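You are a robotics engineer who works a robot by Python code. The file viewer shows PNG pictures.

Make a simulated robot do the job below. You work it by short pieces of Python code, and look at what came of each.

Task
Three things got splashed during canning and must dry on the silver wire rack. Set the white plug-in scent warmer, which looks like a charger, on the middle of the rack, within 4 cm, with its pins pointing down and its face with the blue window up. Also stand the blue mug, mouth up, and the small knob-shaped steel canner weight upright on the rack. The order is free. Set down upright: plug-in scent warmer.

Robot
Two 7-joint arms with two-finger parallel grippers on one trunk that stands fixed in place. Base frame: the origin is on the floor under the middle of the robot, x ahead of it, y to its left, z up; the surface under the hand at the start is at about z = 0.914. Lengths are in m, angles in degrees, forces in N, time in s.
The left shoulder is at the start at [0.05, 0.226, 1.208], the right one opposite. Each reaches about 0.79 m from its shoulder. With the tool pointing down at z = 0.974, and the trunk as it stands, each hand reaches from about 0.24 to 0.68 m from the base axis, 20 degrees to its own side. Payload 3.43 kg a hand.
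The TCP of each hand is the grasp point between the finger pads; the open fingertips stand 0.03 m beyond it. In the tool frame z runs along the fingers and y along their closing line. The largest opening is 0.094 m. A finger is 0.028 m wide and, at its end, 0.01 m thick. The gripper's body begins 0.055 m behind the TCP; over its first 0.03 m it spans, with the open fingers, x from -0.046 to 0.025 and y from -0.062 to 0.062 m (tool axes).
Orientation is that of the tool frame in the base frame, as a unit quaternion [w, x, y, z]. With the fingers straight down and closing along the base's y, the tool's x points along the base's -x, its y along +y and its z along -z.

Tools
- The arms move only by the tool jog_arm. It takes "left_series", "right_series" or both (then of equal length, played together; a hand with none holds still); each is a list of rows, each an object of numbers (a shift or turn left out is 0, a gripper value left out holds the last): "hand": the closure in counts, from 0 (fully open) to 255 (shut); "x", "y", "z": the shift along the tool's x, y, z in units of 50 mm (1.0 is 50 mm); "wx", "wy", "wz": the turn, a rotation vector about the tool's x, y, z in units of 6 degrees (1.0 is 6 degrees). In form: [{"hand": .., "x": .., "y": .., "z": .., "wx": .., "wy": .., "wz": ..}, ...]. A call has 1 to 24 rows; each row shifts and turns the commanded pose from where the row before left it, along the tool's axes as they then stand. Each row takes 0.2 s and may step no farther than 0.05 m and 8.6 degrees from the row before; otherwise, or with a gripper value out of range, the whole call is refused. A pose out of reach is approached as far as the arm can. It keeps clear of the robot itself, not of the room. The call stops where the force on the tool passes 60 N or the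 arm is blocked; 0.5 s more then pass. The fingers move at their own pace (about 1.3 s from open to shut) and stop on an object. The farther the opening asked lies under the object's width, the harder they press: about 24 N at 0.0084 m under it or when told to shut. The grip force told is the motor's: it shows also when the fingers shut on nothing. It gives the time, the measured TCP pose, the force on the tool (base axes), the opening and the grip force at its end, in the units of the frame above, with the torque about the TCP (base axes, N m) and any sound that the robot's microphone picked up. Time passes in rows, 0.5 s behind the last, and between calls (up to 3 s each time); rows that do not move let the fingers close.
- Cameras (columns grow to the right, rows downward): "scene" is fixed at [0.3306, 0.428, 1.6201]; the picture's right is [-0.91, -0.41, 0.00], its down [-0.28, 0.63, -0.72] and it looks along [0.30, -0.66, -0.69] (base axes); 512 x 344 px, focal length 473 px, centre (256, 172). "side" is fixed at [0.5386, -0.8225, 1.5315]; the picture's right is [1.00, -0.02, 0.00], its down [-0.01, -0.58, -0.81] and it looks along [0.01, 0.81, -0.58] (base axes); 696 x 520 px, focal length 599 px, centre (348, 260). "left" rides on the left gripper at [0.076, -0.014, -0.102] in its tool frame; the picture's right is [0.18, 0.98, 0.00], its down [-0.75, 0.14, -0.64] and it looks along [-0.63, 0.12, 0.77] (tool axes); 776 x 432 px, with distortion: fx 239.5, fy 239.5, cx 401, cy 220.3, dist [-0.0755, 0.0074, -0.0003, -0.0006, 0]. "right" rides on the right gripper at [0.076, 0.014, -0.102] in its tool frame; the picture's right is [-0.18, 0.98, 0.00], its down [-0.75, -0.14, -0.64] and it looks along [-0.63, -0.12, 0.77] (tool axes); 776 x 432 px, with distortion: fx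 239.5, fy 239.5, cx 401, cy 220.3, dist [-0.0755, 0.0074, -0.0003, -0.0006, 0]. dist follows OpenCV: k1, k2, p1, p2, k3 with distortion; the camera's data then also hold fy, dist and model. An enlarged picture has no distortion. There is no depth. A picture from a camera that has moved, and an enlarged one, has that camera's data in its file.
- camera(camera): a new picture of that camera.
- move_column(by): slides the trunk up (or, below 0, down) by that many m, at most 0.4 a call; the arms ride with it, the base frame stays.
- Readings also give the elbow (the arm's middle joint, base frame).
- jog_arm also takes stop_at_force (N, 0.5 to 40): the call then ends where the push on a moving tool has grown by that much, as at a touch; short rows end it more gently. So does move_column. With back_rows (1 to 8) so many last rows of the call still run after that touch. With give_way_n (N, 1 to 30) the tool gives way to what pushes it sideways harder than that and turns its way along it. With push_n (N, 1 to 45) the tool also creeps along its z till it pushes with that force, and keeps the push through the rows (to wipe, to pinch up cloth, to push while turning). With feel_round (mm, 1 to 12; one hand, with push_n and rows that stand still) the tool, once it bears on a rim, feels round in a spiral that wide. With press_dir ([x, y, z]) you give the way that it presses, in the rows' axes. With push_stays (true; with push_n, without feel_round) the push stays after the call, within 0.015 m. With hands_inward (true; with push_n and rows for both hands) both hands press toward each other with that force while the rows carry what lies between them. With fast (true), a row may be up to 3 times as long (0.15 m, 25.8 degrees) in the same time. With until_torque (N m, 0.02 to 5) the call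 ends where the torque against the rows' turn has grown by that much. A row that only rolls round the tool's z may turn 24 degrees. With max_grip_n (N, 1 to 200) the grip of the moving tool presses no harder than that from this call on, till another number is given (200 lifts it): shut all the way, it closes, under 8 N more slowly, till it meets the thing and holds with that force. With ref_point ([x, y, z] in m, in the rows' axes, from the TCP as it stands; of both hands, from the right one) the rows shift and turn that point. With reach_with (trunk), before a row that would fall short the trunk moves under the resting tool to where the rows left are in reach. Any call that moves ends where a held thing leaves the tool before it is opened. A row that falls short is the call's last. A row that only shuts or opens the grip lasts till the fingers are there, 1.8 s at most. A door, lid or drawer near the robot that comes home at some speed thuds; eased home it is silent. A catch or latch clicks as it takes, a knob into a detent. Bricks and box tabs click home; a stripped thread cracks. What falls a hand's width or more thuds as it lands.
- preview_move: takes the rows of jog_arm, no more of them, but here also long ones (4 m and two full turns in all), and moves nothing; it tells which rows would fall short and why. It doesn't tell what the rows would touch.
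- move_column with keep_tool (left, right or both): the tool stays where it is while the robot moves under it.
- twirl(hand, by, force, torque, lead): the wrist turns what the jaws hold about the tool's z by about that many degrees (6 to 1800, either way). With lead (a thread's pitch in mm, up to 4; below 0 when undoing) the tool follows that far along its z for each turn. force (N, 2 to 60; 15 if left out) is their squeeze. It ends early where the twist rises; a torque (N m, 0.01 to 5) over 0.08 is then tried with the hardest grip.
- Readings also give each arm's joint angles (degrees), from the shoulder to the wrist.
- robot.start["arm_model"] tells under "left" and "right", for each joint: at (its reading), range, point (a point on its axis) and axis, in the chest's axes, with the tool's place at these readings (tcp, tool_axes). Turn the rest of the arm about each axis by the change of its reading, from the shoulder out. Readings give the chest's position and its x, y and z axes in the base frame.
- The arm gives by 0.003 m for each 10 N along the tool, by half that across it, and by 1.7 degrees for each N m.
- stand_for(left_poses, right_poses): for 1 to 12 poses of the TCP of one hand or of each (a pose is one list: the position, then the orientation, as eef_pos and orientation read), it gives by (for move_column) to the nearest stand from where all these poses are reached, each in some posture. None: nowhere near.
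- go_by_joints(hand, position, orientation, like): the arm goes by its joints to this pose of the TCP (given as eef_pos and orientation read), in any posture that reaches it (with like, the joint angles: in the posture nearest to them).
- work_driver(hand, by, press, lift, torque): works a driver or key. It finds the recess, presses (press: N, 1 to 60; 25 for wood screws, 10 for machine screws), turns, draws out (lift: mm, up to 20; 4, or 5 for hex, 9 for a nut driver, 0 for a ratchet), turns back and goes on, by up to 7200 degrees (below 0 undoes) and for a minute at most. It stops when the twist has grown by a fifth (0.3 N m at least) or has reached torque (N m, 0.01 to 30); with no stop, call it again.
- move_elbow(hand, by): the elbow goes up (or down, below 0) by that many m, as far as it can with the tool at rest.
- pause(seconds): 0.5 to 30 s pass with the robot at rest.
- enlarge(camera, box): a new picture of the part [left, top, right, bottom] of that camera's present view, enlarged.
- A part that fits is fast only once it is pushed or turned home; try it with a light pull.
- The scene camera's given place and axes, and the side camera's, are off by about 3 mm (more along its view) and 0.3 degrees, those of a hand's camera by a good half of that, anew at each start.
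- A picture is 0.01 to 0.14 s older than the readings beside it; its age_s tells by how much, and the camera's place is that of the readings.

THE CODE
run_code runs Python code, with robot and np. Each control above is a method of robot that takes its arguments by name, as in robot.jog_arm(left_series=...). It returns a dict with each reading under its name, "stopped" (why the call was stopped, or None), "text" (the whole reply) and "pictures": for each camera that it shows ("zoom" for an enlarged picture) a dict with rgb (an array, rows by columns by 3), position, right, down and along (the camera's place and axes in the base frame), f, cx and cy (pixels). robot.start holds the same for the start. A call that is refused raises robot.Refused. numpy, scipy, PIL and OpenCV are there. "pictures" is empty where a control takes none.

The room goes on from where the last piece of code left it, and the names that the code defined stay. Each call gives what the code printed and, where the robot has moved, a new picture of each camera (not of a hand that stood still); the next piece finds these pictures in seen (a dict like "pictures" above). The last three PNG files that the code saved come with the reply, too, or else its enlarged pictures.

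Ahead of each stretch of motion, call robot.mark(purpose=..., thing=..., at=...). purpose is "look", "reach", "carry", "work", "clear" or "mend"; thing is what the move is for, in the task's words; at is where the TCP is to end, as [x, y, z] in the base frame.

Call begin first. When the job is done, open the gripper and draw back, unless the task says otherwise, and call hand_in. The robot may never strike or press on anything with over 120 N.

Request:
begin()

```text
The code runs in /workdir/runs/start0.
time: 0.0
left_eef_pos: [0.3945, 0.1114, 1.1522]
left_orientation: [0.0, 0.0, 1.0, 0.0]
left_wrist_force: [-0.2, -0.1, 0.2]
left_torque: [-0.02, 0.04, 0.02]
left_gripper_width: 0.094
left_finger_force: 0.0
left_joint angles: [104.6, 35.0, -81.9, 107.3, 106.7, -101.8, 74.9]
left_elbow: [0.2996, 0.3831, 1.277]
right_eef_pos: [0.4689, -0.239, 1.1759]
right_orientation: [0.0, 0.001, 1.0, 0.001]
right_wrist_force: [-0.3, 0.5, 0.1]
right_torque: [-0.02, 0.0, 0.01]
right_gripper_width: 0.0942
right_finger_force: 0.1
right_joint angles: [102.2, 45.6, -78.0, 91.1, -80.5, 110.4, -131.8]
right_elbow: [0.273, -0.4278, 1.261]
trunk travel left (down, up): [-0.236, 0.031]
chest position: [0.0002, 0.0002, 1.208]
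chest axes: [[1.0, -0.0002, 0.0], [0.0002, 1.0, 0.0], [0.0, 0.0, 1.0]]
at 0 s; pictures: scene, right, left, side
```

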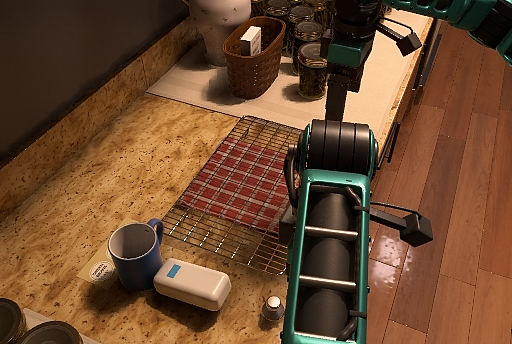

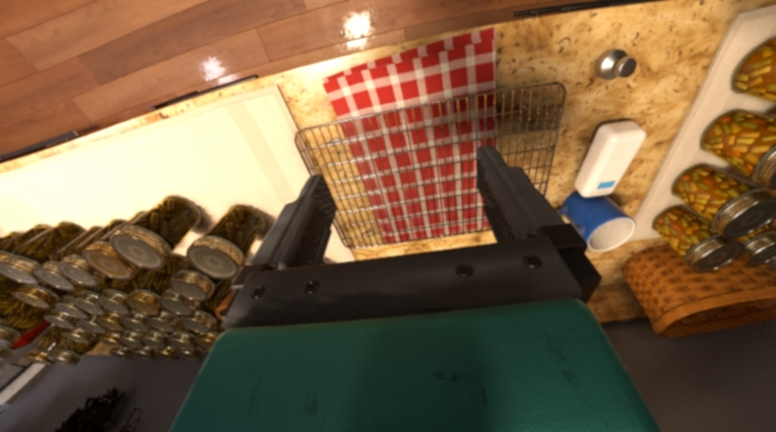

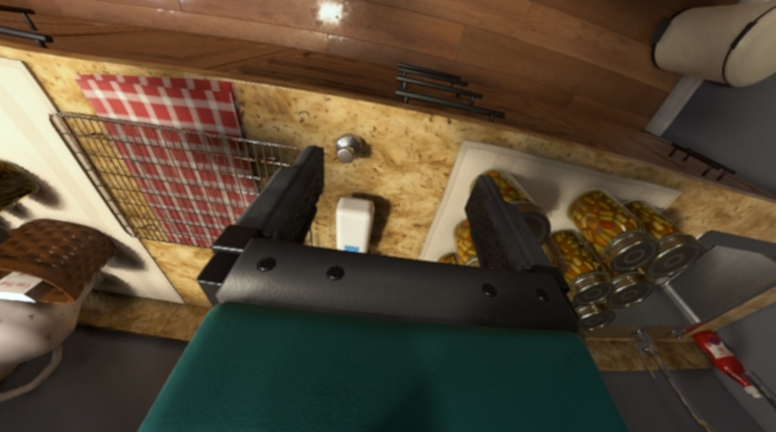

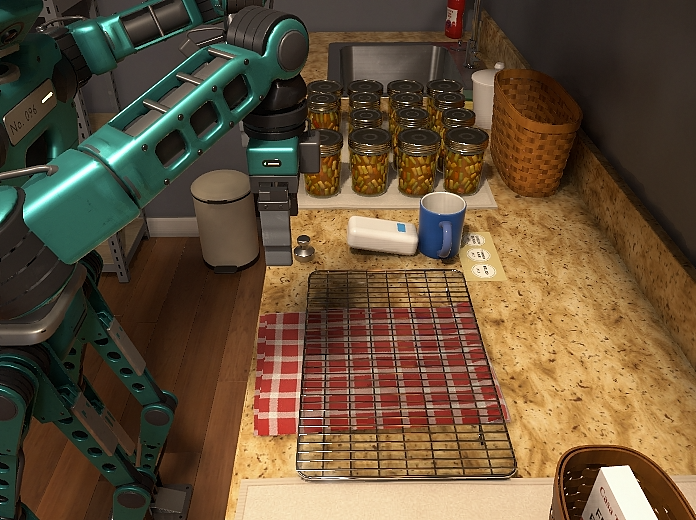

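```python
print(robot.start.keys())
for k,p in robot.start['pictures'].items():
    print(k,{a:(b if a!='rgb' else b.shape) for a,b in p.items()})
print(robot.start['arm_model'])
z1=robot.enlarge(camera='scene',box=[90,200,300,341])
z2=robot.enlarge(camera='side',box=[280,170,480,290])
z3=robot.enlarge(camera='side',box=[335,200,435,275])
```

```text
dict_keys(['stopped', 'text', 'time', 'left_eef_pos', 'left_orientation', 'left_wrist_force', 'left_torque', 'left_gripper_width', 'left_finger_force', 'left_joint angles', 'left_elbow', 'right_eef_pos', 'right_orientation', 'right_wrist_force', 'right_torque', 'right_gripper_width', 'right_finger_force', 'right_joint angles', 'right_elbow', 'trunk travel left (down, up)', 'chest position', 'chest axes', 'pictures', 'arm_model'])
scene {'position': array([0.3306, 0.428 , 1.6201]), 'right': array([-0.9118, -0.4107,  0.    ]), 'down': array([-0.2831,  0.6284, -0.7245]), 'along': array([ 0.2976, -0.6606, -0.6892]), 'f': 472.6, 'cx': 256.0, 'cy': 172.0, 'age_s': 0.1, 'rgb': (344, 512, 3)}
right {'position': array([ 0.3917, -0.2241,  1.2774]), 'right': array([1.848e-01, 9.827e-01, 4.000e-04]), 'down': array([ 0.7527, -0.1418,  0.643 ]), 'along': array([ 0.632 , -0.1185, -0.7659]), 'f': 239.5, 'cx': 401.0, 'cy': 220.3, 'fy': 239.5, 'dist': array([-0.0755,  0.0074, -0.0003, -0.0006,  0.    ]), 'model': 'radial', 'age_s': 0.016, 'rgb': (432, 776, 3)}
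left {'position': array([0.3174, 0.0973, 1.256 ]), 'right': array([-1.855e-01,  9.827e-01, -2.000e-04]), 'down': array([0.7529, 0.1422, 0.6426]), 'along': array([ 0.6314,  0.119 , -0.7663]), 'f': 239.5, 'cx': 401.0, 'cy': 220.3, 'fy': 239.5, 'dist': array([-0.0755,  0.0074, -0.0003, -0.0006,  0.    ]), 'model': 'radial', 'age_s': 0.023, 'rgb': (432, 776, 3)}
side {'position': array([ 0.5386, -0.8225,  1.5315]), 'right': array([ 0.9999, -0.0153,  0.    ]), 'down': array([-0.0089, -0.581 , -0.8138]), 'along': array([ 0.0124,  0.8137, -0.5811]), 'f': 599.0, 'cx': 348.0, 'cy': 260.0, 'age_s': 0.087, 'rgb': (520, 696, 3)}
{'left': {'at': [104.59, 35.03, -81.88, 107.27, 106.66, -101.83, 74.93], 'range': [[-66.0, 170.0], [-23.0, 147.0], [-147.0, 147.0], [2.0, 144.0], [-164.0, 164.0], [-115.0, 115.0], [-172.0, 172.0]], 'point': [[0.05, 0.1612, 0.0], [0.05, 0.2256, 0.0], [0.1222, 0.2779, 0.0188], [0.301, 0.3838, 0.0683], [0.3433, 0.3011, 0.0932], [0.3945, 0.1123, 0.1344], [0.3944, 0.1122, 0.0794]], 'axis': [[0.0, -1.0, 0.0], [-0.2519, 0.0, 0.9678], [-0.7924, -0.574, -0.2062], [0.3278, -0.1157, -0.9376], [-0.2559, 0.9445, -0.206], [-0.9652, -0.2614, 0.0005], [0.0002, 0.0012, 1.0]], 'slides': [False, False, False, False, False, False, False], 'tcp': [0.3944, 0.112, -0.0556], 'tool_axes': [[-1.0, -0.0014, 0.0002], [-0.0014, 1.0, -0.0012], [-0.0002, -0.0012, -1.0]]}, 'right': {'at': [102.24, 45.63, -77.99, 91.12, -80.49, 110.36, -131.85], 'range': [[-66.0, 170.0], [-23.0, 147.0], [-147.0, 147.0], [2.0, 144.0], [-164.0, 164.0], [-115.0, 115.0], [-172.0, 172.0]], 'point': [[0.05, -0.1612, 0.0], [0.05, -0.2256, 0.0], [0.1123, -0.2908, 0.0135], [0.2704, -0.4291, 0.0521], [0.3432, -0.3775, 0.088], [0.4683, -0.238, 0.1577], [0.4683, -0.238, 0.1027]], 'axis': [[0.0, -1.0, 0.0], [0.212, 0.0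, -0.9773], [0.6833, -0.7149, 0.1483], [-0.3528, -0.1455, 0.9243], [0.6257, 0.6978, 0.3486], [-0.7445, 0.6677, -0.0003], [0.0007, 0.0004, -1.0]], 'slides': [False, False, False, False, False, False, False], 'tcp': [0.4684, -0.2379, -0.0323], 'tool_axes': [[-1.0, 0.0007, -0.0007], [0.0007, 1.0, 0.0004], [0.0007, 0.0004, -1.0]]}}
at 0 s; pictures: 002_zoom.png, 003_zoom.png, 004_zoom.png
```

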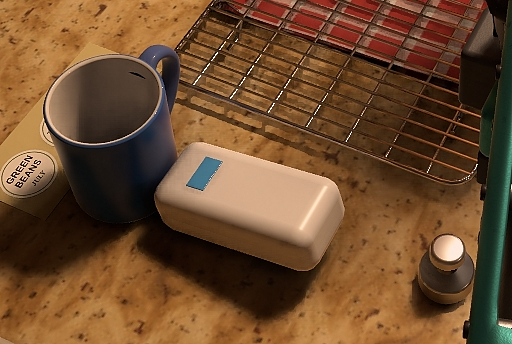

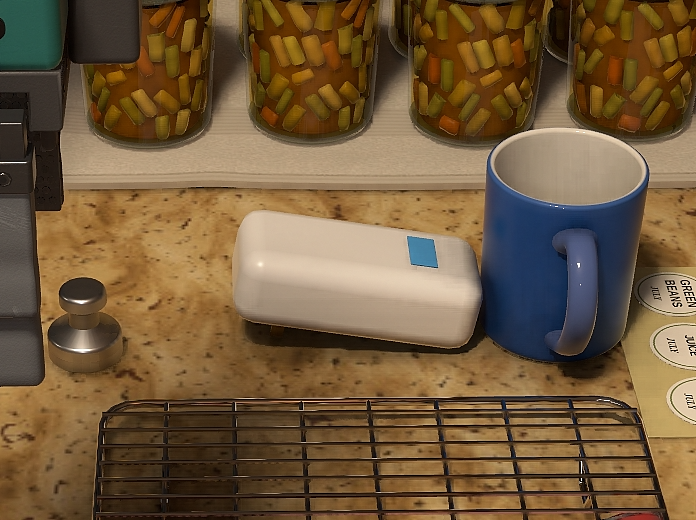

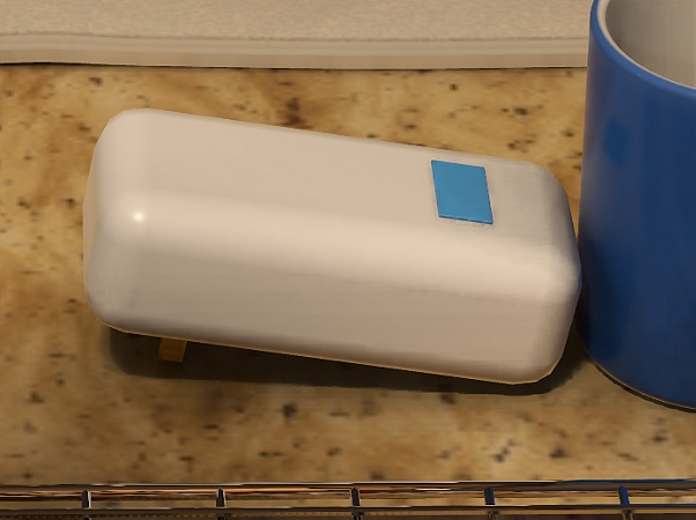

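```python
import cv2, pickle
from PIL import Image
for z in (z1,z2,z3): print({a:(b if a!='rgb' else b.shape) for a,b in z['pictures']['zoom'].items()})
z4=robot.enlarge(camera='side',box=[270,255,550,490])
z5=robot.enlarge(camera='right',box=[530,30,700,270])
z6=robot.enlarge(camera='left',box=[280,110,430,265])
```

```text
{'position': array([0.3306, 0.428 , 1.6201]), 'right': array([-0.9118, -0.4107,  0.    ]), 'down': array([-0.2831,  0.6284, -0.7245]), 'along': array([ 0.2976, -0.6606, -0.6892]), 'f': 1152.2, 'cx': 404.7, 'cy': -68.2, 'age_s': 0.1, 'rgb': (344, 512, 3)}
{'position': array([ 0.5386, -0.8225,  1.5315]), 'right': array([ 0.9999, -0.0153,  0.    ]), 'down': array([-0.0089, -0.581 , -0.8138]), 'along': array([ 0.0124,  0.8137, -0.5811]), 'f': 2084.4, 'cx': 236.6, 'cy': 364.4, 'age_s': 0.087, 'rgb': (520, 696, 3)}
{'position': array([ 0.5386, -0.8225,  1.5315]), 'right': array([ 0.9999, -0.0153,  0.    ]), 'down': array([-0.0089, -0.581 , -0.8138]), 'along': array([ 0.0124,  0.8137, -0.5811]), 'f': 4152.8, 'cx': 91.5, 'cy': 416.0, 'age_s': 0.087, 'rgb': (520, 696, 3)}
at 0 s; pictures: 005_zoom.png, 006_zoom.png, 007_zoom.png
```

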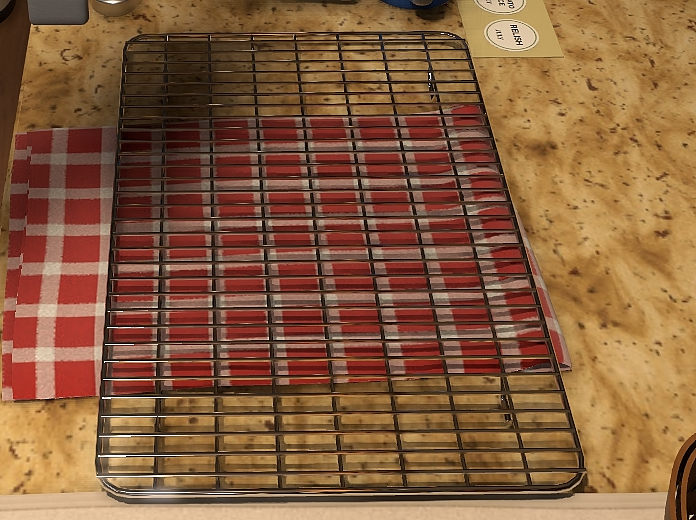

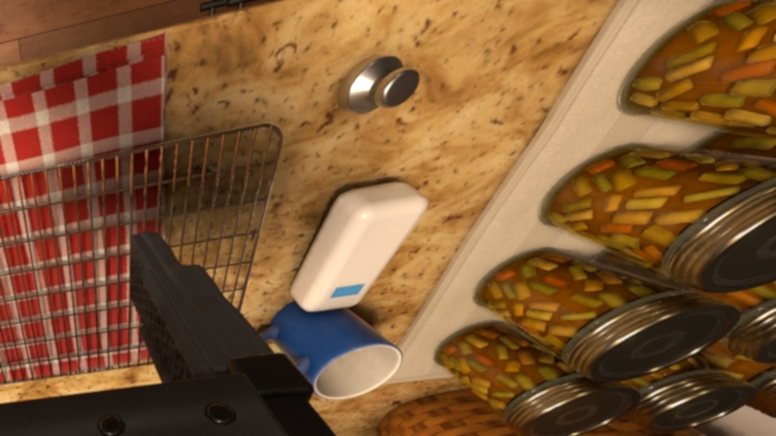

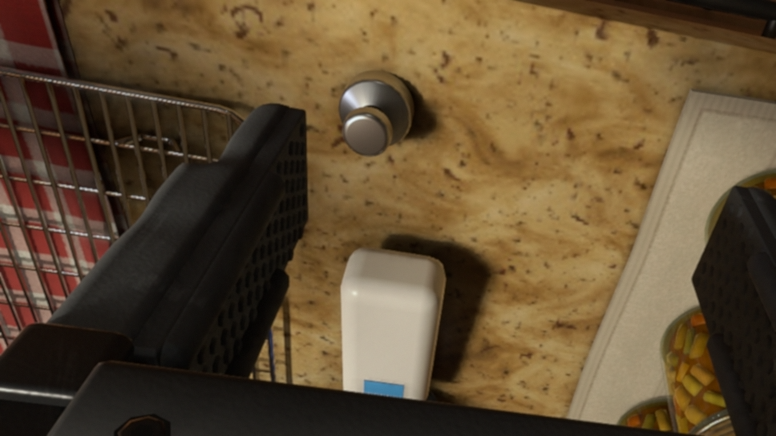

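```python
Z=lambda z:z['pictures']['zoom']
def ray(p,u,v):
    x=(u-p['cx'])/p['f']; y=(v-p['cy'])/p.get('fy',p['f'])
    if 'dist' in p:
        K=np.array([[p['f'],0,p['cx']],[0,p['fy'],p['cy']],[0,0,1]])
        x,y=cv2.undistortPoints(np.array([[[u,v]]],float),K,np.array(p['dist']))[0,0]
    d=p['along']+x*p['right']+y*p['down']
    return np.array(p['position']),d/np.linalg.norm(d)
def onz(p,u,v,z):
    o,d=ray(p,u,v); return o+d*(z-o[2])/d[2]
def tri(*obs):
    A=np.zeros((3,3));b=np.zeros(3);rs=[]
    for p,u,v in obs:
        o,d=ray(p,u,v);M=np.eye(3)-np.outer(d,d);A+=M;b+=M@o;rs.append((o,M))
    X=np.linalg.solve(A,b)
    return X.round(4),[round(float(np.linalg.norm(M@(X-o))),4) for o,M in rs]
def proj(p,X):
    X=np.atleast_2d(X)-p['position']
    x=X@p['right']/(X@p['along']);y=X@p['down']/(X@p['along'])
    if 'dist' in p:
        k1,k2,p1,p2,k3=p['dist'];r=x*x+y*y;s=1+k1*r+k2*r*r
        x,y=x*s+2*p1*x*y+p2*(r+2*x*x),y*s+p1*(r+2*y*y)+2*p2*x*y
    return np.c_[x*p['f']+p['cx'],y*p['f']+p['cy']]
P1,P2,P3,P4,P5,P6=map(Z,(z1,z2,z3,z4,z5,z6))
np.set_printoptions(precision=4,suppress=True)
print('weight top',tri((P1,448,247),(P2,82,290),(P5,400,87),(P6,365,134)))
print('window',tri((P1,205,173),(P3,462,192),(P5,347,291)))
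print('win corners',tri((P1,223,160),(P3,440,217),(P5,337,288),(P6,364,380)),tri((P1,204,190),(P3,431,160),(P5,364,284),(P6,404,384)),tri((P1,205,156),(P3,493,223),(P5,331,297)),tri((P1,186,185),(P3,484,167),(P5,358,293)))
print('mug rim c',tri((P1,104,98),(P2,568,167),(P5,358,371)))
print('rack corner',tri((P1,476,180),(P2,106,405),(P5,277,127),(P6,236,113)))
for zz in (0.93,0.935,0.94):
  print(zz,[onz(P4,u,v,zz) for u,v in ((127,36),(465,33),(587,489),(95,492))])
print('pin foot',onz(P3,171,360,.914))
print('body low edge',onz(P3,530,383,.914))
```

```text
weight top (array([0.4708, 0.0489, 0.9526]), [0.0004, 0.0045, 0.0026, 0.0016])
window (array([0.6434, 0.0694, 0.9611]), [0.002, 0.0039, 0.002])
win corners (array([0.6364, 0.0561, 0.9622]), [0.0014, 0.004, 0.0016, 0.0013]) (array([0.6362, 0.0818, 0.9619]), [0.0018, 0.0046, 0.0014, 0.0016]) (array([0.6502, 0.0572, 0.9598]), [0.0013, 0.0038, 0.0029]) (array([0.65  , 0.0826, 0.9599]), [0.0016, 0.0043, 0.0029])
mug rim c (array([0.7128, 0.0729, 1.0084]), [0.0018, 0.0043, 0.0037])
rack corner (array([ 0.4827, -0.0205,  0.932 ]), [0.0053, 0.0062, 0.0024, 0.0024])
0.93 [array([ 0.4872, -0.0119,  0.93  ]), array([ 0.745, -0.012,  0.93 ]), array([ 0.7401, -0.4099,  0.93  ]), array([ 0.4849, -0.4078,  0.93  ])]
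0.935 [array([ 0.4876, -0.0186,  0.935 ]), array([ 0.7433, -0.0187,  0.935 ]), array([ 0.7385, -0.4134,  0.935 ]), array([ 0.4854, -0.4113,  0.935 ])]
0.94 [array([ 0.488 , -0.0253,  0.94  ]), array([ 0.7416, -0.0254,  0.94  ]), array([ 0.7368, -0.4168,  0.94  ]), array([ 0.4858, -0.4147,  0.94  ])]
pin foot [0.5729 0.067  0.914 ]
body low edge [0.6655 0.0551 0.914 ]
at 0 s; pictures: none, as the robot has not moved
```

```python
z7=robot.enlarge(camera='side',box=[340,315,456,402])
z8=robot.enlarge(camera='scene',box=[150,105,320,285])
z9=robot.enlarge(camera='right',box=[285,65,580,260])
P7,P8,P9=map(Z,(z7,z8,z9))
```

```text
at 0 s; pictures: 008_zoom.png, 009_zoom.png, 010_zoom.png
```

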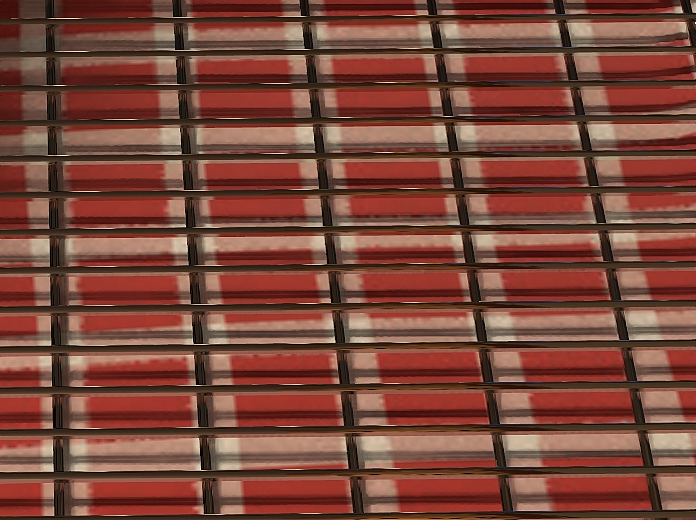

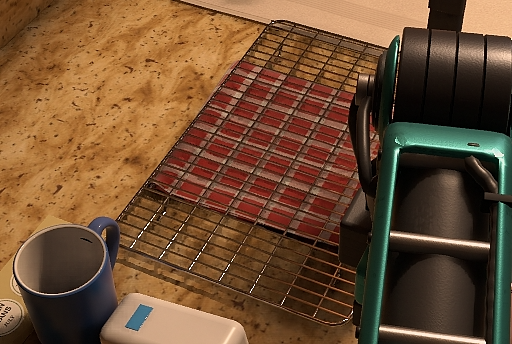

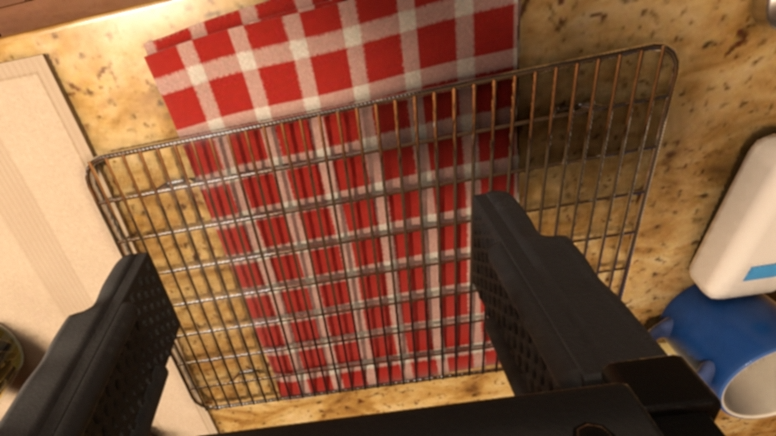

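```python
def rect(p,z,x0,x1,y0,y1,res=0.0005):
    # image: columns = x increasing, rows = y decreasing
    xs=np.arange(x0,x1,res);ys=np.arange(y1,y0,-res)
    X,Y=np.meshgrid(xs,ys)
    uv=proj(p,np.c_[X.ravel(),Y.ravel(),np.full(X.size,z)]).astype(np.float32)
    return cv2.remap(p['rgb'],uv[:,0].reshape(X.shape)-.5,uv[:,1].reshape(X.shape)-.5,cv2.INTER_CUBIC)
ims=[rect(p,0.935,.47,.76,-.43,.0,0.0006) for p in (P4,P9,P8)]
Image.fromarray(np.hstack(ims)).save('r.png')
z10=robot.enlarge(camera='side',box=[342,225,400,268])
Image.fromarray(Z(z10)['rgb']).save('pins.png')
z11=robot.enlarge(camera='left',box=[40,70,310,260]);P11=Z(z11)
Image.fromarray(P11['rgb']).save('l.png')
```

```text
at 0 s; pictures: r.png, pins.png, l.png
```

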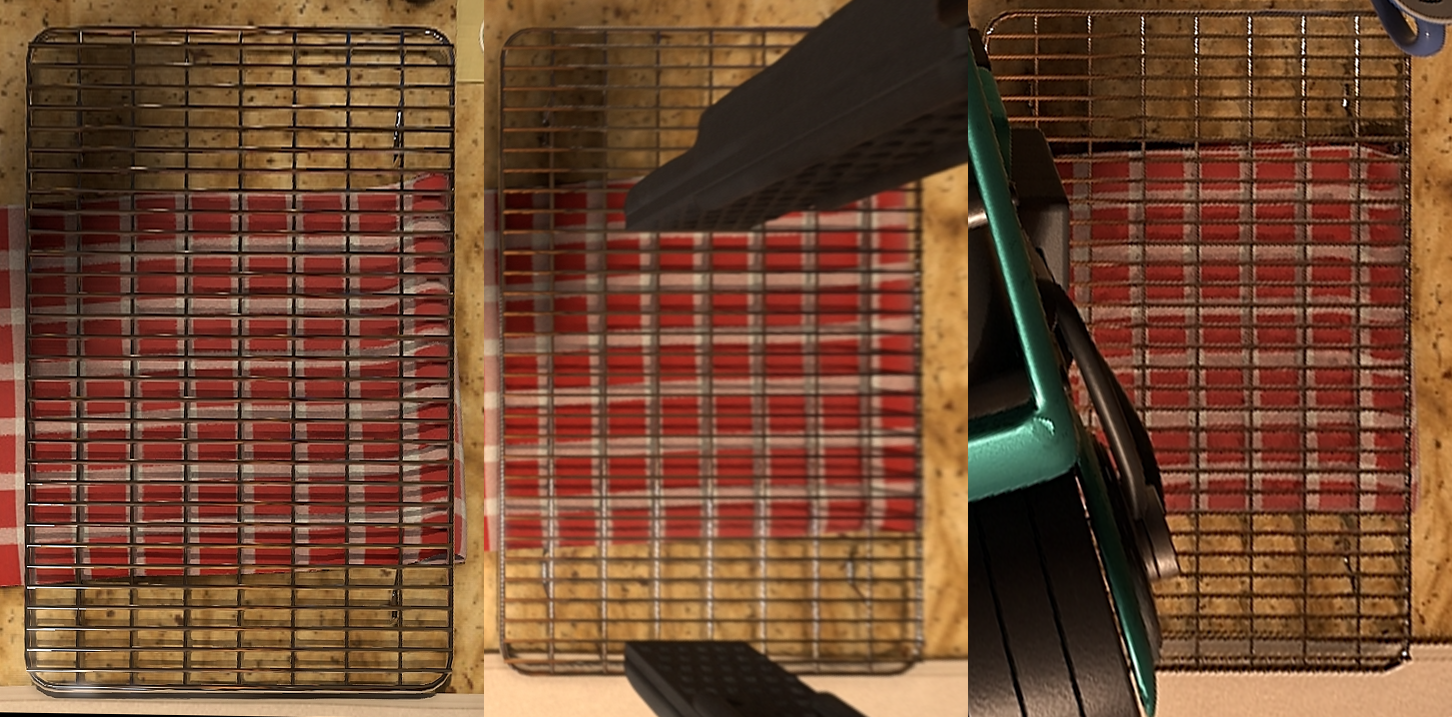

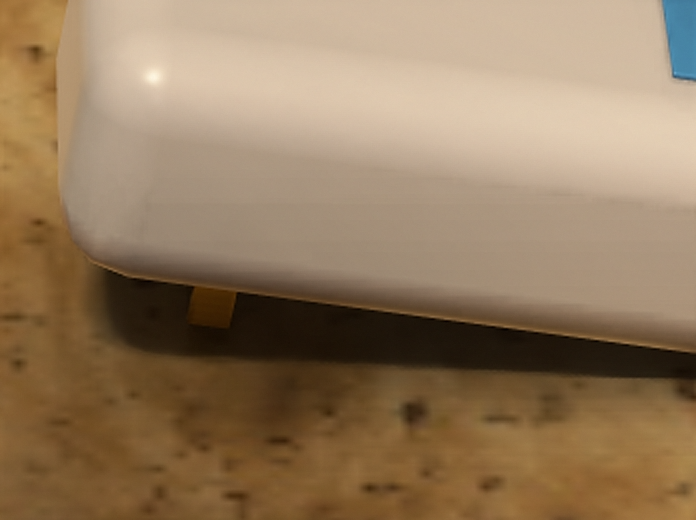

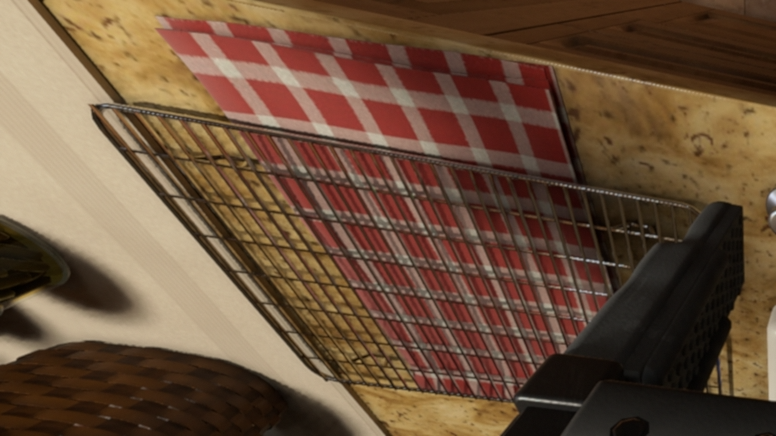

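```python
S={}
def zoom(cam,box):
    p=Z(robot.enlarge(camera=cam,box=box));p['cam']=cam;return p
for p,c in ((P1,'scene'),(P2,'side'),(P3,'side'),(P4,'side'),(P5,'right'),(P6,'left'),(P7,'side'),(P8,'scene'),(P9,'right'),(P11,'left')): p['cam']=c
Pa=zoom('side',[250,180,530,390]);Pb=zoom('scene',[40,170,300,344])
ims=[rect(p,0.914,.42,.80,-.10,.22,0.0008) for p in (Pa,Pb,P5,P6)]
Image.fromarray(np.vstack([np.hstack(ims[:2]),np.hstack(ims[2:])])).save('r.png')
Pc=zoom('scene',[300,0,450,130]);Image.fromarray(Pc['rgb']).save('c.png')
Pd=zoom('side',[170,90,400,275]);Image.fromarray(Pd['rgb']).save('d.png')
```

```text
at 0 s; pictures: r.png, c.png, d.png
```

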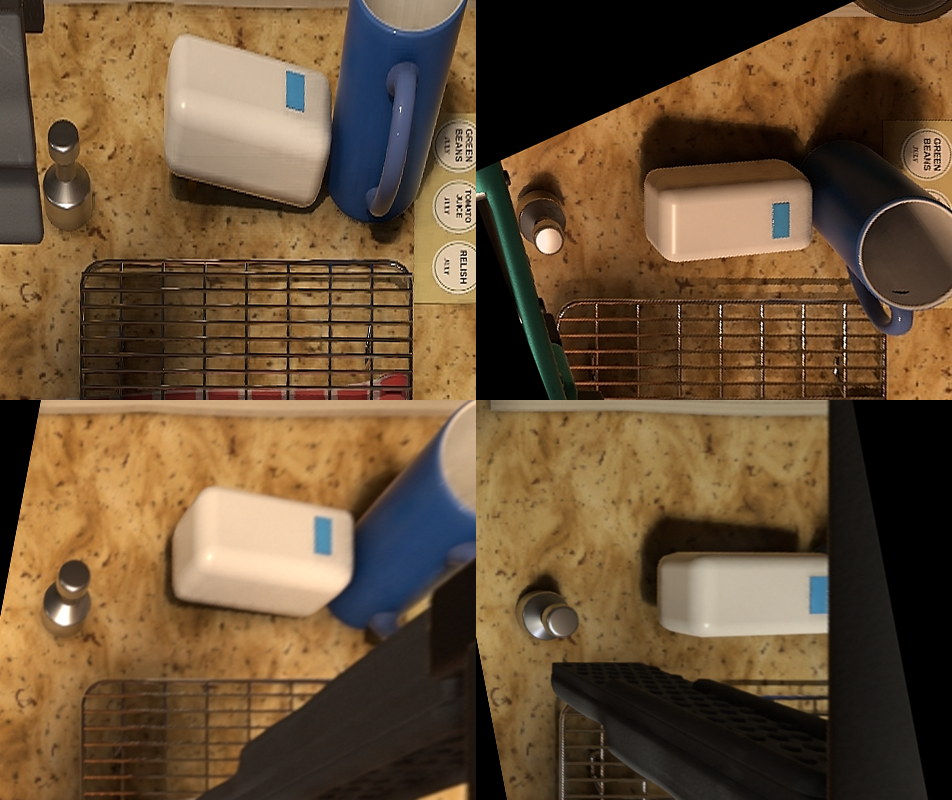

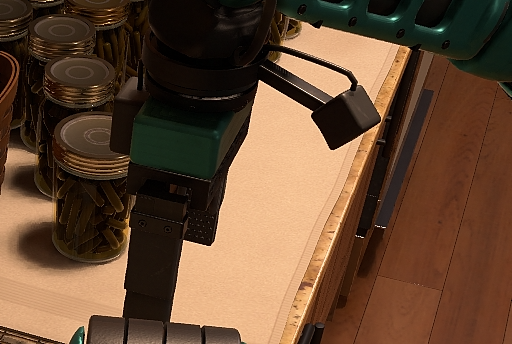

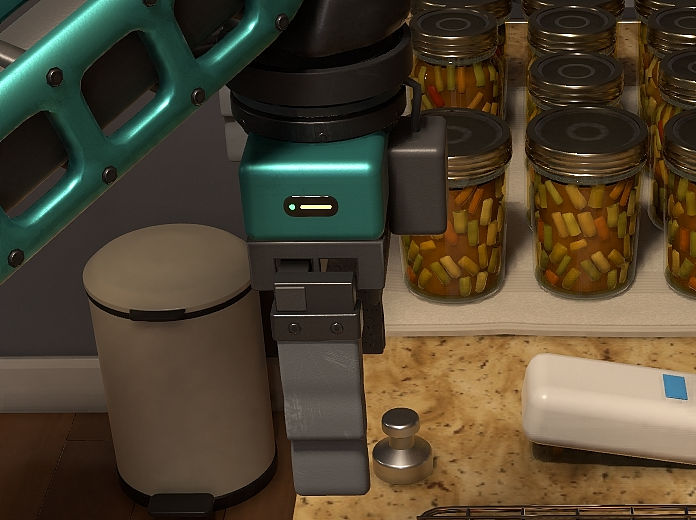

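```python
from scipy.optimize import least_squares
from scipy.spatial.transform import Rotation as Rot
def hp(im):
    g=np.log(im.astype(np.float32).mean(2)+12)
    return cv2.GaussianBlur(g,(0,0),1.6)-cv2.GaussianBlur(g,(0,0),6)
def match(pa,pb,box,z=0.914,res=0.0007,h=22,s=22,thr=0.72):
    x0,x1,y0,y1=box
    A=rect(pa,z,*box,res);B=rect(pb,z,*box,res)
    a=hp(A);b=hp(B);out=[]
    for i in range(h+s,a.shape[0]-h-s,20):
        for j in range(h+s,a.shape[1]-h-s,20):
            T=A[i-h:i+h+1,j-h:j+h+1].astype(float)
            if (T.sum(2)<30).any():continue
            t=a[i-h:i+h+1,j-h:j+h+1]
            r=cv2.matchTemplate(b[i-h-s:i+h+s+1,j-h-s:j+h+s+1],t,cv2.TM_CCOEFF_NORMED)
            k=np.unravel_index(r.argmax(),r.shape)
            if r[k]<thr or min(k)==0 or max(k)==2*s:continue
            f=lambda m,c,p:0.5*(m-p)/(m-2*c+p)
            di=k[0]-s+f(r[k[0]-1,k[1]],r[k],r[k[0]+1,k[1]]);dj=k[1]-s+f(r[k[0],k[1]-1],r[k],r[k[0],k[1]+1])
            Xa=np.array([x0+j*res,y1-i*res,z]);Xb=Xa+[dj*res,-di*res,0]
            out.append((Xa,Xb,r[k]))
    return out
def free(X):
    x,y=X[:2]
    if 0.45<x<0.79 and -0.45<y<0.025:return False
    if 0.53<x<0.78 and 0.02<y<0.13:return False
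    if 0.43<x<0.515 and 0.0<y<0.1:return False
    if y>0.19 or x<0.44 or y<-0.39: return False
    return True
Pe=zoom('side',[440,200,696,470]);Pf=zoom('scene',[20,80,260,290]);Pg=zoom('scene',[120,250,290,344])
pairs=[(Pa,P5),(Pa,P6),(P5,P6),(Pb,P5),(Pb,P6),(Pa,Pb),(Pe,Pf)]
M=[]
for pa,pb in pairs:
    m=[q for q in match(pa,pb,(.40,1.05,-.42,.23)) if free(q[0])]
    if not m: print(pa['cam'],pb['cam'],0);continue
    d=np.array([q[1]-q[0] for q in m]);md=np.median(d,0)
    m=[q for q,e in zip(m,d) if np.linalg.norm(e-md)<0.004]
    print(pa['cam'],pb['cam'],len(d),len(m),md,np.mean([q[0] for q in m],0))
    for Xa,Xb,r in m: M.append((pa,proj(pa,Xa)[0],pb,proj(pb,Xb)[0]))
```

```text
side right 52 52 [-0.0047 -0.0064  0.    ] [0.5027 0.0756 0.914 ]
side left 42 41 [-0.0049 -0.0047  0.    ] [0.522  0.1435 0.914 ]
right left 71 69 [0.0001 0.0016 0.    ] [0.5483 0.1446 0.914 ]
scene right 18 18 [-0.0003 -0.0016  0.    ] [0.6322 0.1315 0.914 ]
scene left 16 16 [ 0.0001 -0.0006  0.    ] [0.5962 0.1143 0.914 ]
side scene 68 68 [-0.0066 -0.003   0.    ] [0.7944 0.046  0.914 ]
side scene 540 539 [-0.0063 -0.0015  0.    ] [ 0.9069 -0.1024  0.914 ]
at 0 s; pictures: 017_zoom.png, 018_zoom.png, 019_zoom.png
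```

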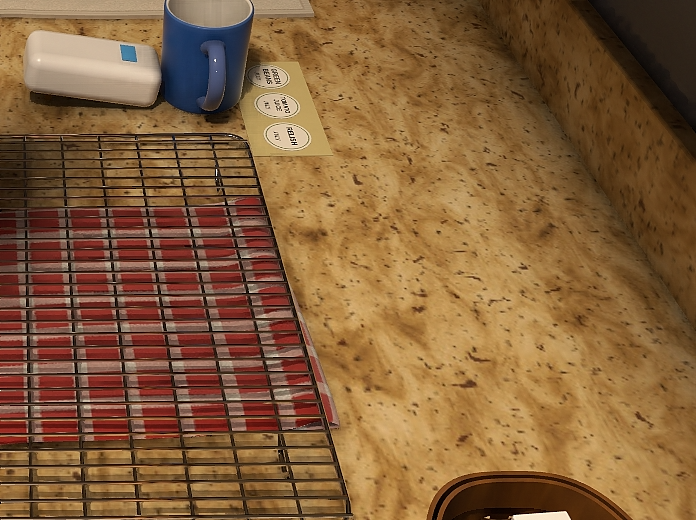

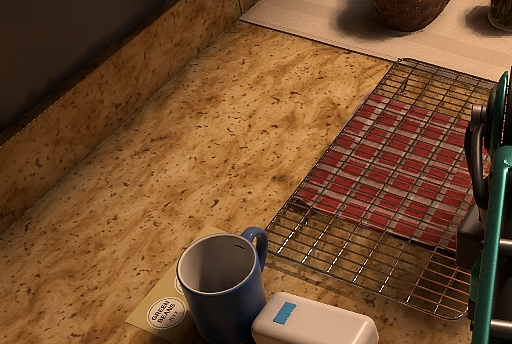

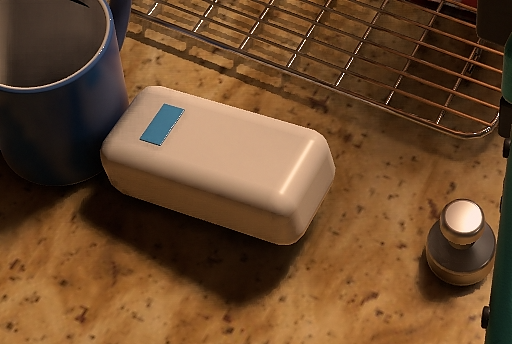

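```python
CAMS=['scene','side','left','right']
C={c:np.zeros(6) for c in CAMS}
def cor(p,c=None):
    c=C[p['cam']] if c is None else c
    Rm=np.c_[p['right'],p['down'],p['along']]
    q=dict(p);q['position']=np.array(p['position'])+Rm@c[:3]
    R2=Rm@Rot.from_rotvec(c[3:]).as_matrix()
    q['right'],q['down'],q['along']=R2.T
    return q
def onzs(p,uv,z):
    uv=np.atleast_2d(uv)
    d=p['along']+np.outer((uv[:,0]-p['cx'])/p['f'],p['right'])+np.outer((uv[:,1]-p['cy'])/p['f'],p['down'])
    return p['position']+d*((z-p['position'][2])/d[:,2])[:,None]
def groups(M):
    G={}
    for pa,ua,pb,ub in M: G.setdefault((id(pa),id(pb)),[pa,[],pb,[]]);g=G[(id(pa),id(pb))];g[1].append(ua);g[3].append(ub)
    return [(a,np.array(u),b,np.array(v)) for a,u,b,v in G.values()]
G=groups(M)
PT=[[(P1,223,160),(P3,440,217),(P5,337,288),(P6,364,380)],[(P1,204,190),(P3,431,160),(P5,364,284),(P6,404,384)],[(P1,448,247),(P2,82,290),(P5,400,87),(P6,365,134)]]
G2=[]
def solve():
    def f(x):
        cc={c:x[6*i:6*i+6] for i,c in enumerate(CAMS)};r=[]
        for GG,zz in ((G,x[24]),(G2,x[25])):
          for a,u,b,v in GG:
            r.append(((onzs(cor(a,cc[a['cam']]),u,zz)-onzs(cor(b,cc[b['cam']]),v,zz))[:,:2]/0.0003*min(1,np.sqrt(40/len(u)))).ravel())
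        for obs in PT:
            A=np.zeros((3,3));b=np.zeros(3);rs=[]
            for p,u,v in obs:
                o,d=ray(cor(p,cc[p['cam']]),u,v);Mx=np.eye(3)-np.outer(d,d);A+=Mx;b+=Mx@o;rs.append((o,Mx))
            X=np.linalg.solve(A,b)
            for o,Mx in rs:r.append(Mx@(X-o)/0.0008)
        for c in CAMS:
            k=1 if c in('scene','side') else .55
            r.append(cc[c]/(k*np.array([.003,.003,.005,.0052,.0052,.0052])))
        r.append([(x[24]-.914)/.001,(x[25]-.938)/.01])
        return np.concatenate(r)
    x0=np.r_[np.zeros(24),.914,.938]
    s=least_squares(f,x0,loss='soft_l1',x_scale=1e-3)
    for i,c in enumerate(CAMS):C[c]=s.x[6*i:6*i+6];print(c,C[c])
    print(s.x[24:],np.sqrt(np.mean(s.fun**2)))
solve()
for obs in PT: print(tri(*[(cor(p),u,v) for p,u,v in obs]))
# rack height by correlation
box=(.50,.72,-.10,-.02)
for zz in np.arange(.928,.946,.001):
    a,b,c=[hp(rect(cor(p),zz,*box,0.0005)) for p in (Pa,P8,P9)]
    print(round(zz,3),np.corrcoef(a.ravel(),b.ravel())[0,1].round(2),np.corrcoef(a[:,:160].ravel(),c[:,:160].ravel())[0,1].round(2))
```

```text
scene [-0.0001 -0.0031 -0.0021 -0.0027 -0.0008 -0.001 ]
side [-0.0008 -0.0005  0.0021 -0.0021 -0.0028 -0.0016]
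left [-0.0017  0.0008  0.0008  0.      0.0054  0.0006]
right [ 0.001  -0.0022 -0.     -0.0014  0.0006  0.0058]
[0.914 0.938] 0.774489203511169
(array([0.6354, 0.0566, 0.9626]), [0.0008, 0.0006, 0.0009, 0.0004])
(array([0.6352, 0.0821, 0.9623]), [0.0003, 0.0009, 0.0004, 0.0007])
(array([0.4702, 0.049 , 0.9529]), [0.0008, 0.0008, 0.0013, 0.0002])
0.928 -0.02 -0.01
0.929 -0.07 0.03
0.93 -0.14 0.08
0.931 0.28 0.08
0.932 0.19 0.05
0.933 -0.02 0.04
0.934 -0.02 -0.02
0.935 0.01 -0.09
0.936 -0.15 -0.1
0.937 0.03 -0.12
0.938 0.22 -0.07
0.939 -0.08 -0.01
0.94 -0.1 0.02
0.941 -0.02 -0.02
0.942 -0.07 -0.08
0.943 -0.03 -0.1
0.944 0.17 -0.05
0.945 -0.04 0.03
at 0 s; pictures: none, as the robot has not moved
```

```python
rows=[]
for zz in (.9313,.938):
    rows.append(np.hstack([rect(cor(p),zz,.47,.75,-.43,.0,0.0008) for p in (P4,P9,P8,P11)]))
Image.fromarray(np.vstack(rows)).save('r.png')
```

```text
at 0 s; pictures: r.png
```

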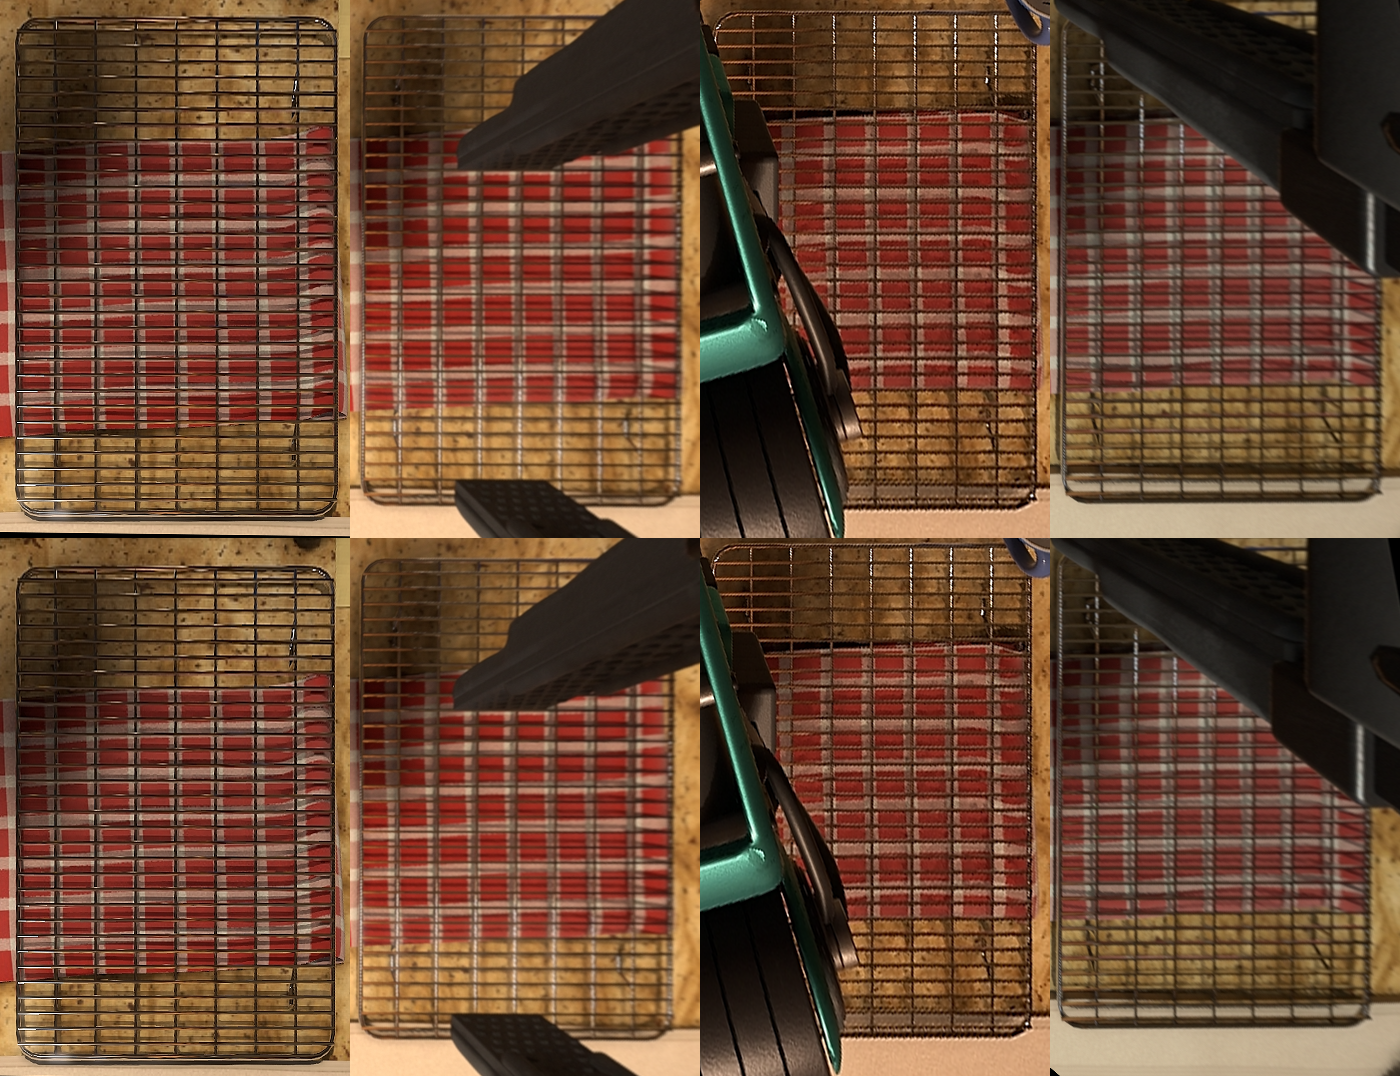

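```python
Ph=zoom('side',[225,380,385,500]);Pi=zoom('right',[262,60,412,170]);Pj=zoom('left',[15,55,145,160]);
Pk=zoom('side',[245,250,385,355]);Pl=zoom('right',[440,10,600,150]);Pm=zoom('left',[180,70,320,190]);
ims=[rect(cor(p),0.914,.39,.57,-.45,-.27,0.0004) for p in (Ph,Pi,Pj)]
ims2=[rect(cor(p),0.914,.39,.57,-.17,.01,0.0004) for p in (Pk,Pl,Pm)]
Image.fromarray(np.vstack([np.hstack(ims),np.hstack(ims2)])).save('r.png')
```

```text
at 0 s; pictures: r.png
```

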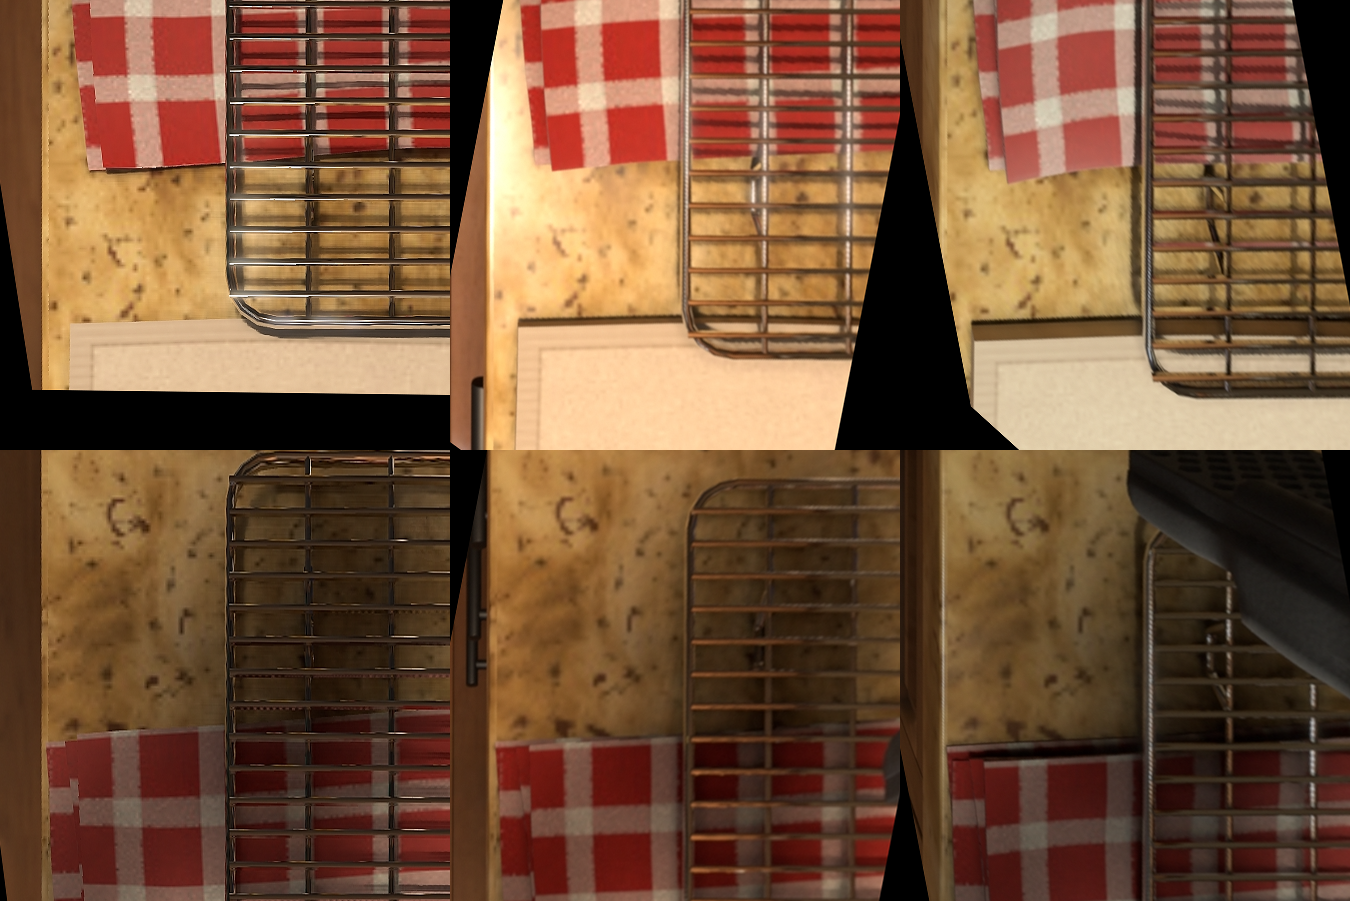

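```python
for (a,b,c),box,ok in (((Ph,Pi,Pj),(.39,.50,-.425,-.31),lambda X:.42<X[0]<.468 and -.386<X[1]<-.353),((Pk,Pl,Pm),(.39,.50,-.13,.03),lambda X:.42<X[0]<.468 and -.093<X[1]<0)):
    for pa,pb in ((a,b),(a,c),(b,c)):
        m=[q for q in match(cor(pa),cor(pb),box,res=0.0005,h=22,s=12,thr=.6) if ok(q[0])]
        if not m: continue
        d=np.array([q[1]-q[0] for q in m]);print(pa['cam'],pb['cam'],len(m),np.median(d,0),d.std(0))
        for Xa,Xb,r in m: M.append((pa,proj(cor(pa),Xa)[0],pb,proj(cor(pb),Xb)[0]))
G=groups(M);solve()
for obs in PT: print(tri(*[(cor(p),u,v) for p,u,v in obs]))
print(tri((cor(P1),205,156),(cor(P3),493,223),(cor(P5),331,297)),tri((cor(P1),186,185),(cor(P3),484,167),(cor(P5),358,293)))
box=(.50,.72,-.10,-.02)
for zz in np.arange(.929,.934,.0005):
    a,b,c=[hp(rect(cor(p),zz,*box,0.0005)) for p in (Pa,P8,P9)]
    print(round(zz,4),np.corrcoef(a.ravel(),b.ravel())[0,1].round(2),np.corrcoef(a[:,:160].ravel(),c[:,:160].ravel())[0,1].round(2))
print('wires')
for v in (19,52,86,121,156,192,230,268,308,347,388,430,473): print(onz(cor(P7),250,v,.931))
print('supports')
for u in (58,193,328,466,603): print(onz(cor(P7),u,245,.9285))
print(onz(cor(P7),5,271,.931),onz(cor(P7),690,264,.931))
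ims=[rect(cor(p),.931,.53,.69,-.28,-.14,0.0004) for p in (P7,P9,P8)]
Image.fromarray(np.hstack(ims)).save('r.png')
```

```text
side right 15 [-0.0022  0.0038  0.    ] [0.0001 0.0002 0.    ]
side left 15 [-0.0009  0.0034  0.    ] [0.0001 0.0002 0.    ]
right left 15 [ 0.0013 -0.0005  0.    ] [0.     0.0001 0.    ]
side right 45 [-0.0007  0.0008  0.    ] [0.0002 0.0002 0.    ]
side left 45 [-0.0004  0.0004  0.    ] [0.0001 0.0001 0.    ]
right left 45 [ 0.0004 -0.0004  0.    ] [0.0001 0.0001 0.    ]
scene [ 0.0006 -0.0022  0.0015 -0.0023 -0.0003  0.0001]
side [-0.0028 -0.0006  0.0044 -0.0028 -0.0017 -0.0007]
left [-0.0006 -0.0003  0.0016 -0.0003  0.0003 -0.0013]
right [ 0.0007  0.0007 -0.001   0.0015 -0.0016  0.0006]
[0.9139 0.938 ] 1.0085965799661942
(array([0.6345, 0.0556, 0.9625]), [0.0006, 0.0004, 0.0005, 0.0005])
(array([0.6343, 0.081 , 0.9622]), [0.0003, 0.0006, 0.0005, 0.0008])
(array([0.4697, 0.0483, 0.9527]), [0.0008, 0.0006, 0.001, 0.0004])
(array([0.6481, 0.0563, 0.9599]), [0.001, 0.0003, 0.0012]) (array([0.6479, 0.0816, 0.96  ]), [0.0005, 0.0005, 0.001])
0.929 -0.1 0.07
0.9295 -0.15 0.12
0.93 -0.11 0.18
0.9305 0.1 0.21
0.931 0.32 0.22
0.9315 0.31 0.2
0.932 0.12 0.18
0.9325 -0.01 0.14
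0.933 -0.03 0.09
0.9335 -0.04 0.03
0.934 -0.01 -0.04
wires
[ 0.5955 -0.1366  0.931 ]
[ 0.5948 -0.149   0.931 ]
[ 0.594  -0.1616  0.931 ]
[ 0.5933 -0.1742  0.931 ]
[ 0.5925 -0.1865  0.931 ]
[ 0.5918 -0.1988  0.931 ]
[ 0.5911 -0.2116  0.931 ]
[ 0.5903 -0.224   0.931 ]
[ 0.5896 -0.2368  0.931 ]
[ 0.5889 -0.2489  0.931 ]
[ 0.5881 -0.2614  0.931 ]
[ 0.5874 -0.2738  0.931 ]
[ 0.5866 -0.2862  0.931 ]
supports
[ 0.5458 -0.2134  0.9285]
[ 0.5776 -0.2138  0.9285]
[ 0.6093 -0.2142  0.9285]
[ 0.6418 -0.2147  0.9285]
[ 0.674  -0.2151  0.9285]
[ 0.5333 -0.2242  0.931 ] [ 0.6928 -0.2241  0.931 ]
at 0 s; pictures: r.png
```

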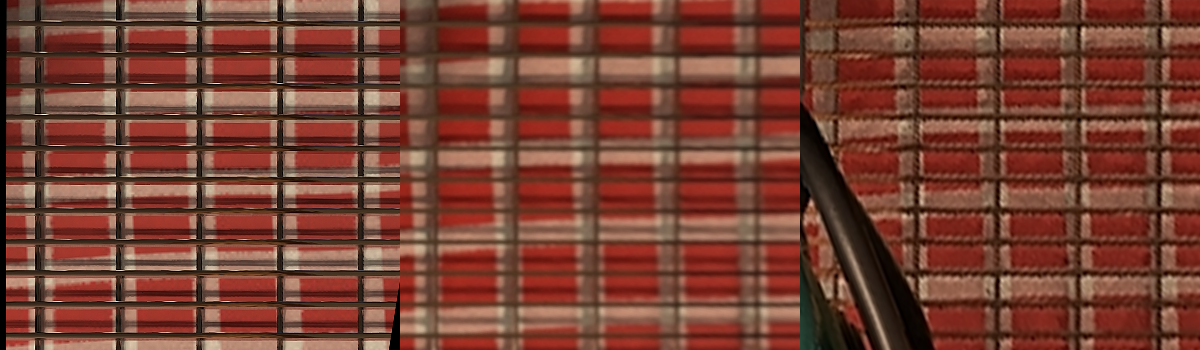

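```python
sil=[(P3,[(145,108),(300,128),(520,160),(558,178),(578,250),(575,305),(555,368),(525,384),(350,363),(130,332),(97,312),(84,260),(85,205),(93,150),(120,113)]),
(Pg,[(152,86),(220,104),(308,128),(326,141),(335,170),(320,208),(300,238),(283,245),(200,219),(125,194),(106,175),(101,152),(120,119)]),
(P5,[(340,195),(370,186),(402,182),(427,203),(390,260),(358,303),(310,312),(291,290),(315,238)]),
(P6,[(358,250),(400,253),(436,260),(445,282),(436,345),(428,395),(343,380),(341,290)])]
def wR(yaw,pit): return Rot.from_euler('ZY',[yaw,pit],degrees=True).as_matrix()
def sdf(X,x):
    q=np.abs((X-x[:3])@wR(x[3],x[4]))-(x[5:8]-x[8])
    return np.linalg.norm(np.maximum(q,0),axis=-1)+np.minimum(q.max(-1),0)-x[8]
def rays_of(sil,c):
    out=[]
    for p,pts in sil:
        for u,v in pts:
            o,d=ray(cor(p),u,v);t=(np.array(c)-o)@d+np.linspace(-.09,.09,361);out.append(o+np.outer(t,d))
    return np.array(out)
RR=rays_of(sil,[.61,.068,.945])
s=least_squares(lambda x:sdf(RR,x).min(1)*1000,[.61,.068,.945,0,9,.06,.027,.022,.01],x_scale=[.001]*3+[1,1]+[.001]*4)
W=s.x;print(W,np.abs(s.fun).max(),s.fun.std())
Pz=Z(z10);Pz['cam']='side'
pf=[onz(cor(Pz),u,v,.914) for u,v in ((189,323),(230,328))];print('pin',pf,(pf[1]-W[:3])@wR(W[3],W[4]))
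# mug rim
Pn=zoom('side',[395,185,495,268]);Po=zoom('scene',[85,210,195,298]);Pp=zoom('side',[280,228,335,270])
```

```text
[ 0.6084  0.0689  0.9449 -0.1044  9.6991  0.0623  0.0289  0.0214  0.0128] 0.8105560601589009 0.3798176132945939
pin [array([0.565 , 0.0633, 0.914 ]), array([0.5711, 0.0619, 0.914 ])] [-0.0316 -0.0071 -0.0367]
at 0 s; pictures: 026_zoom.png, 027_zoom.png, 028_zoom.png
```

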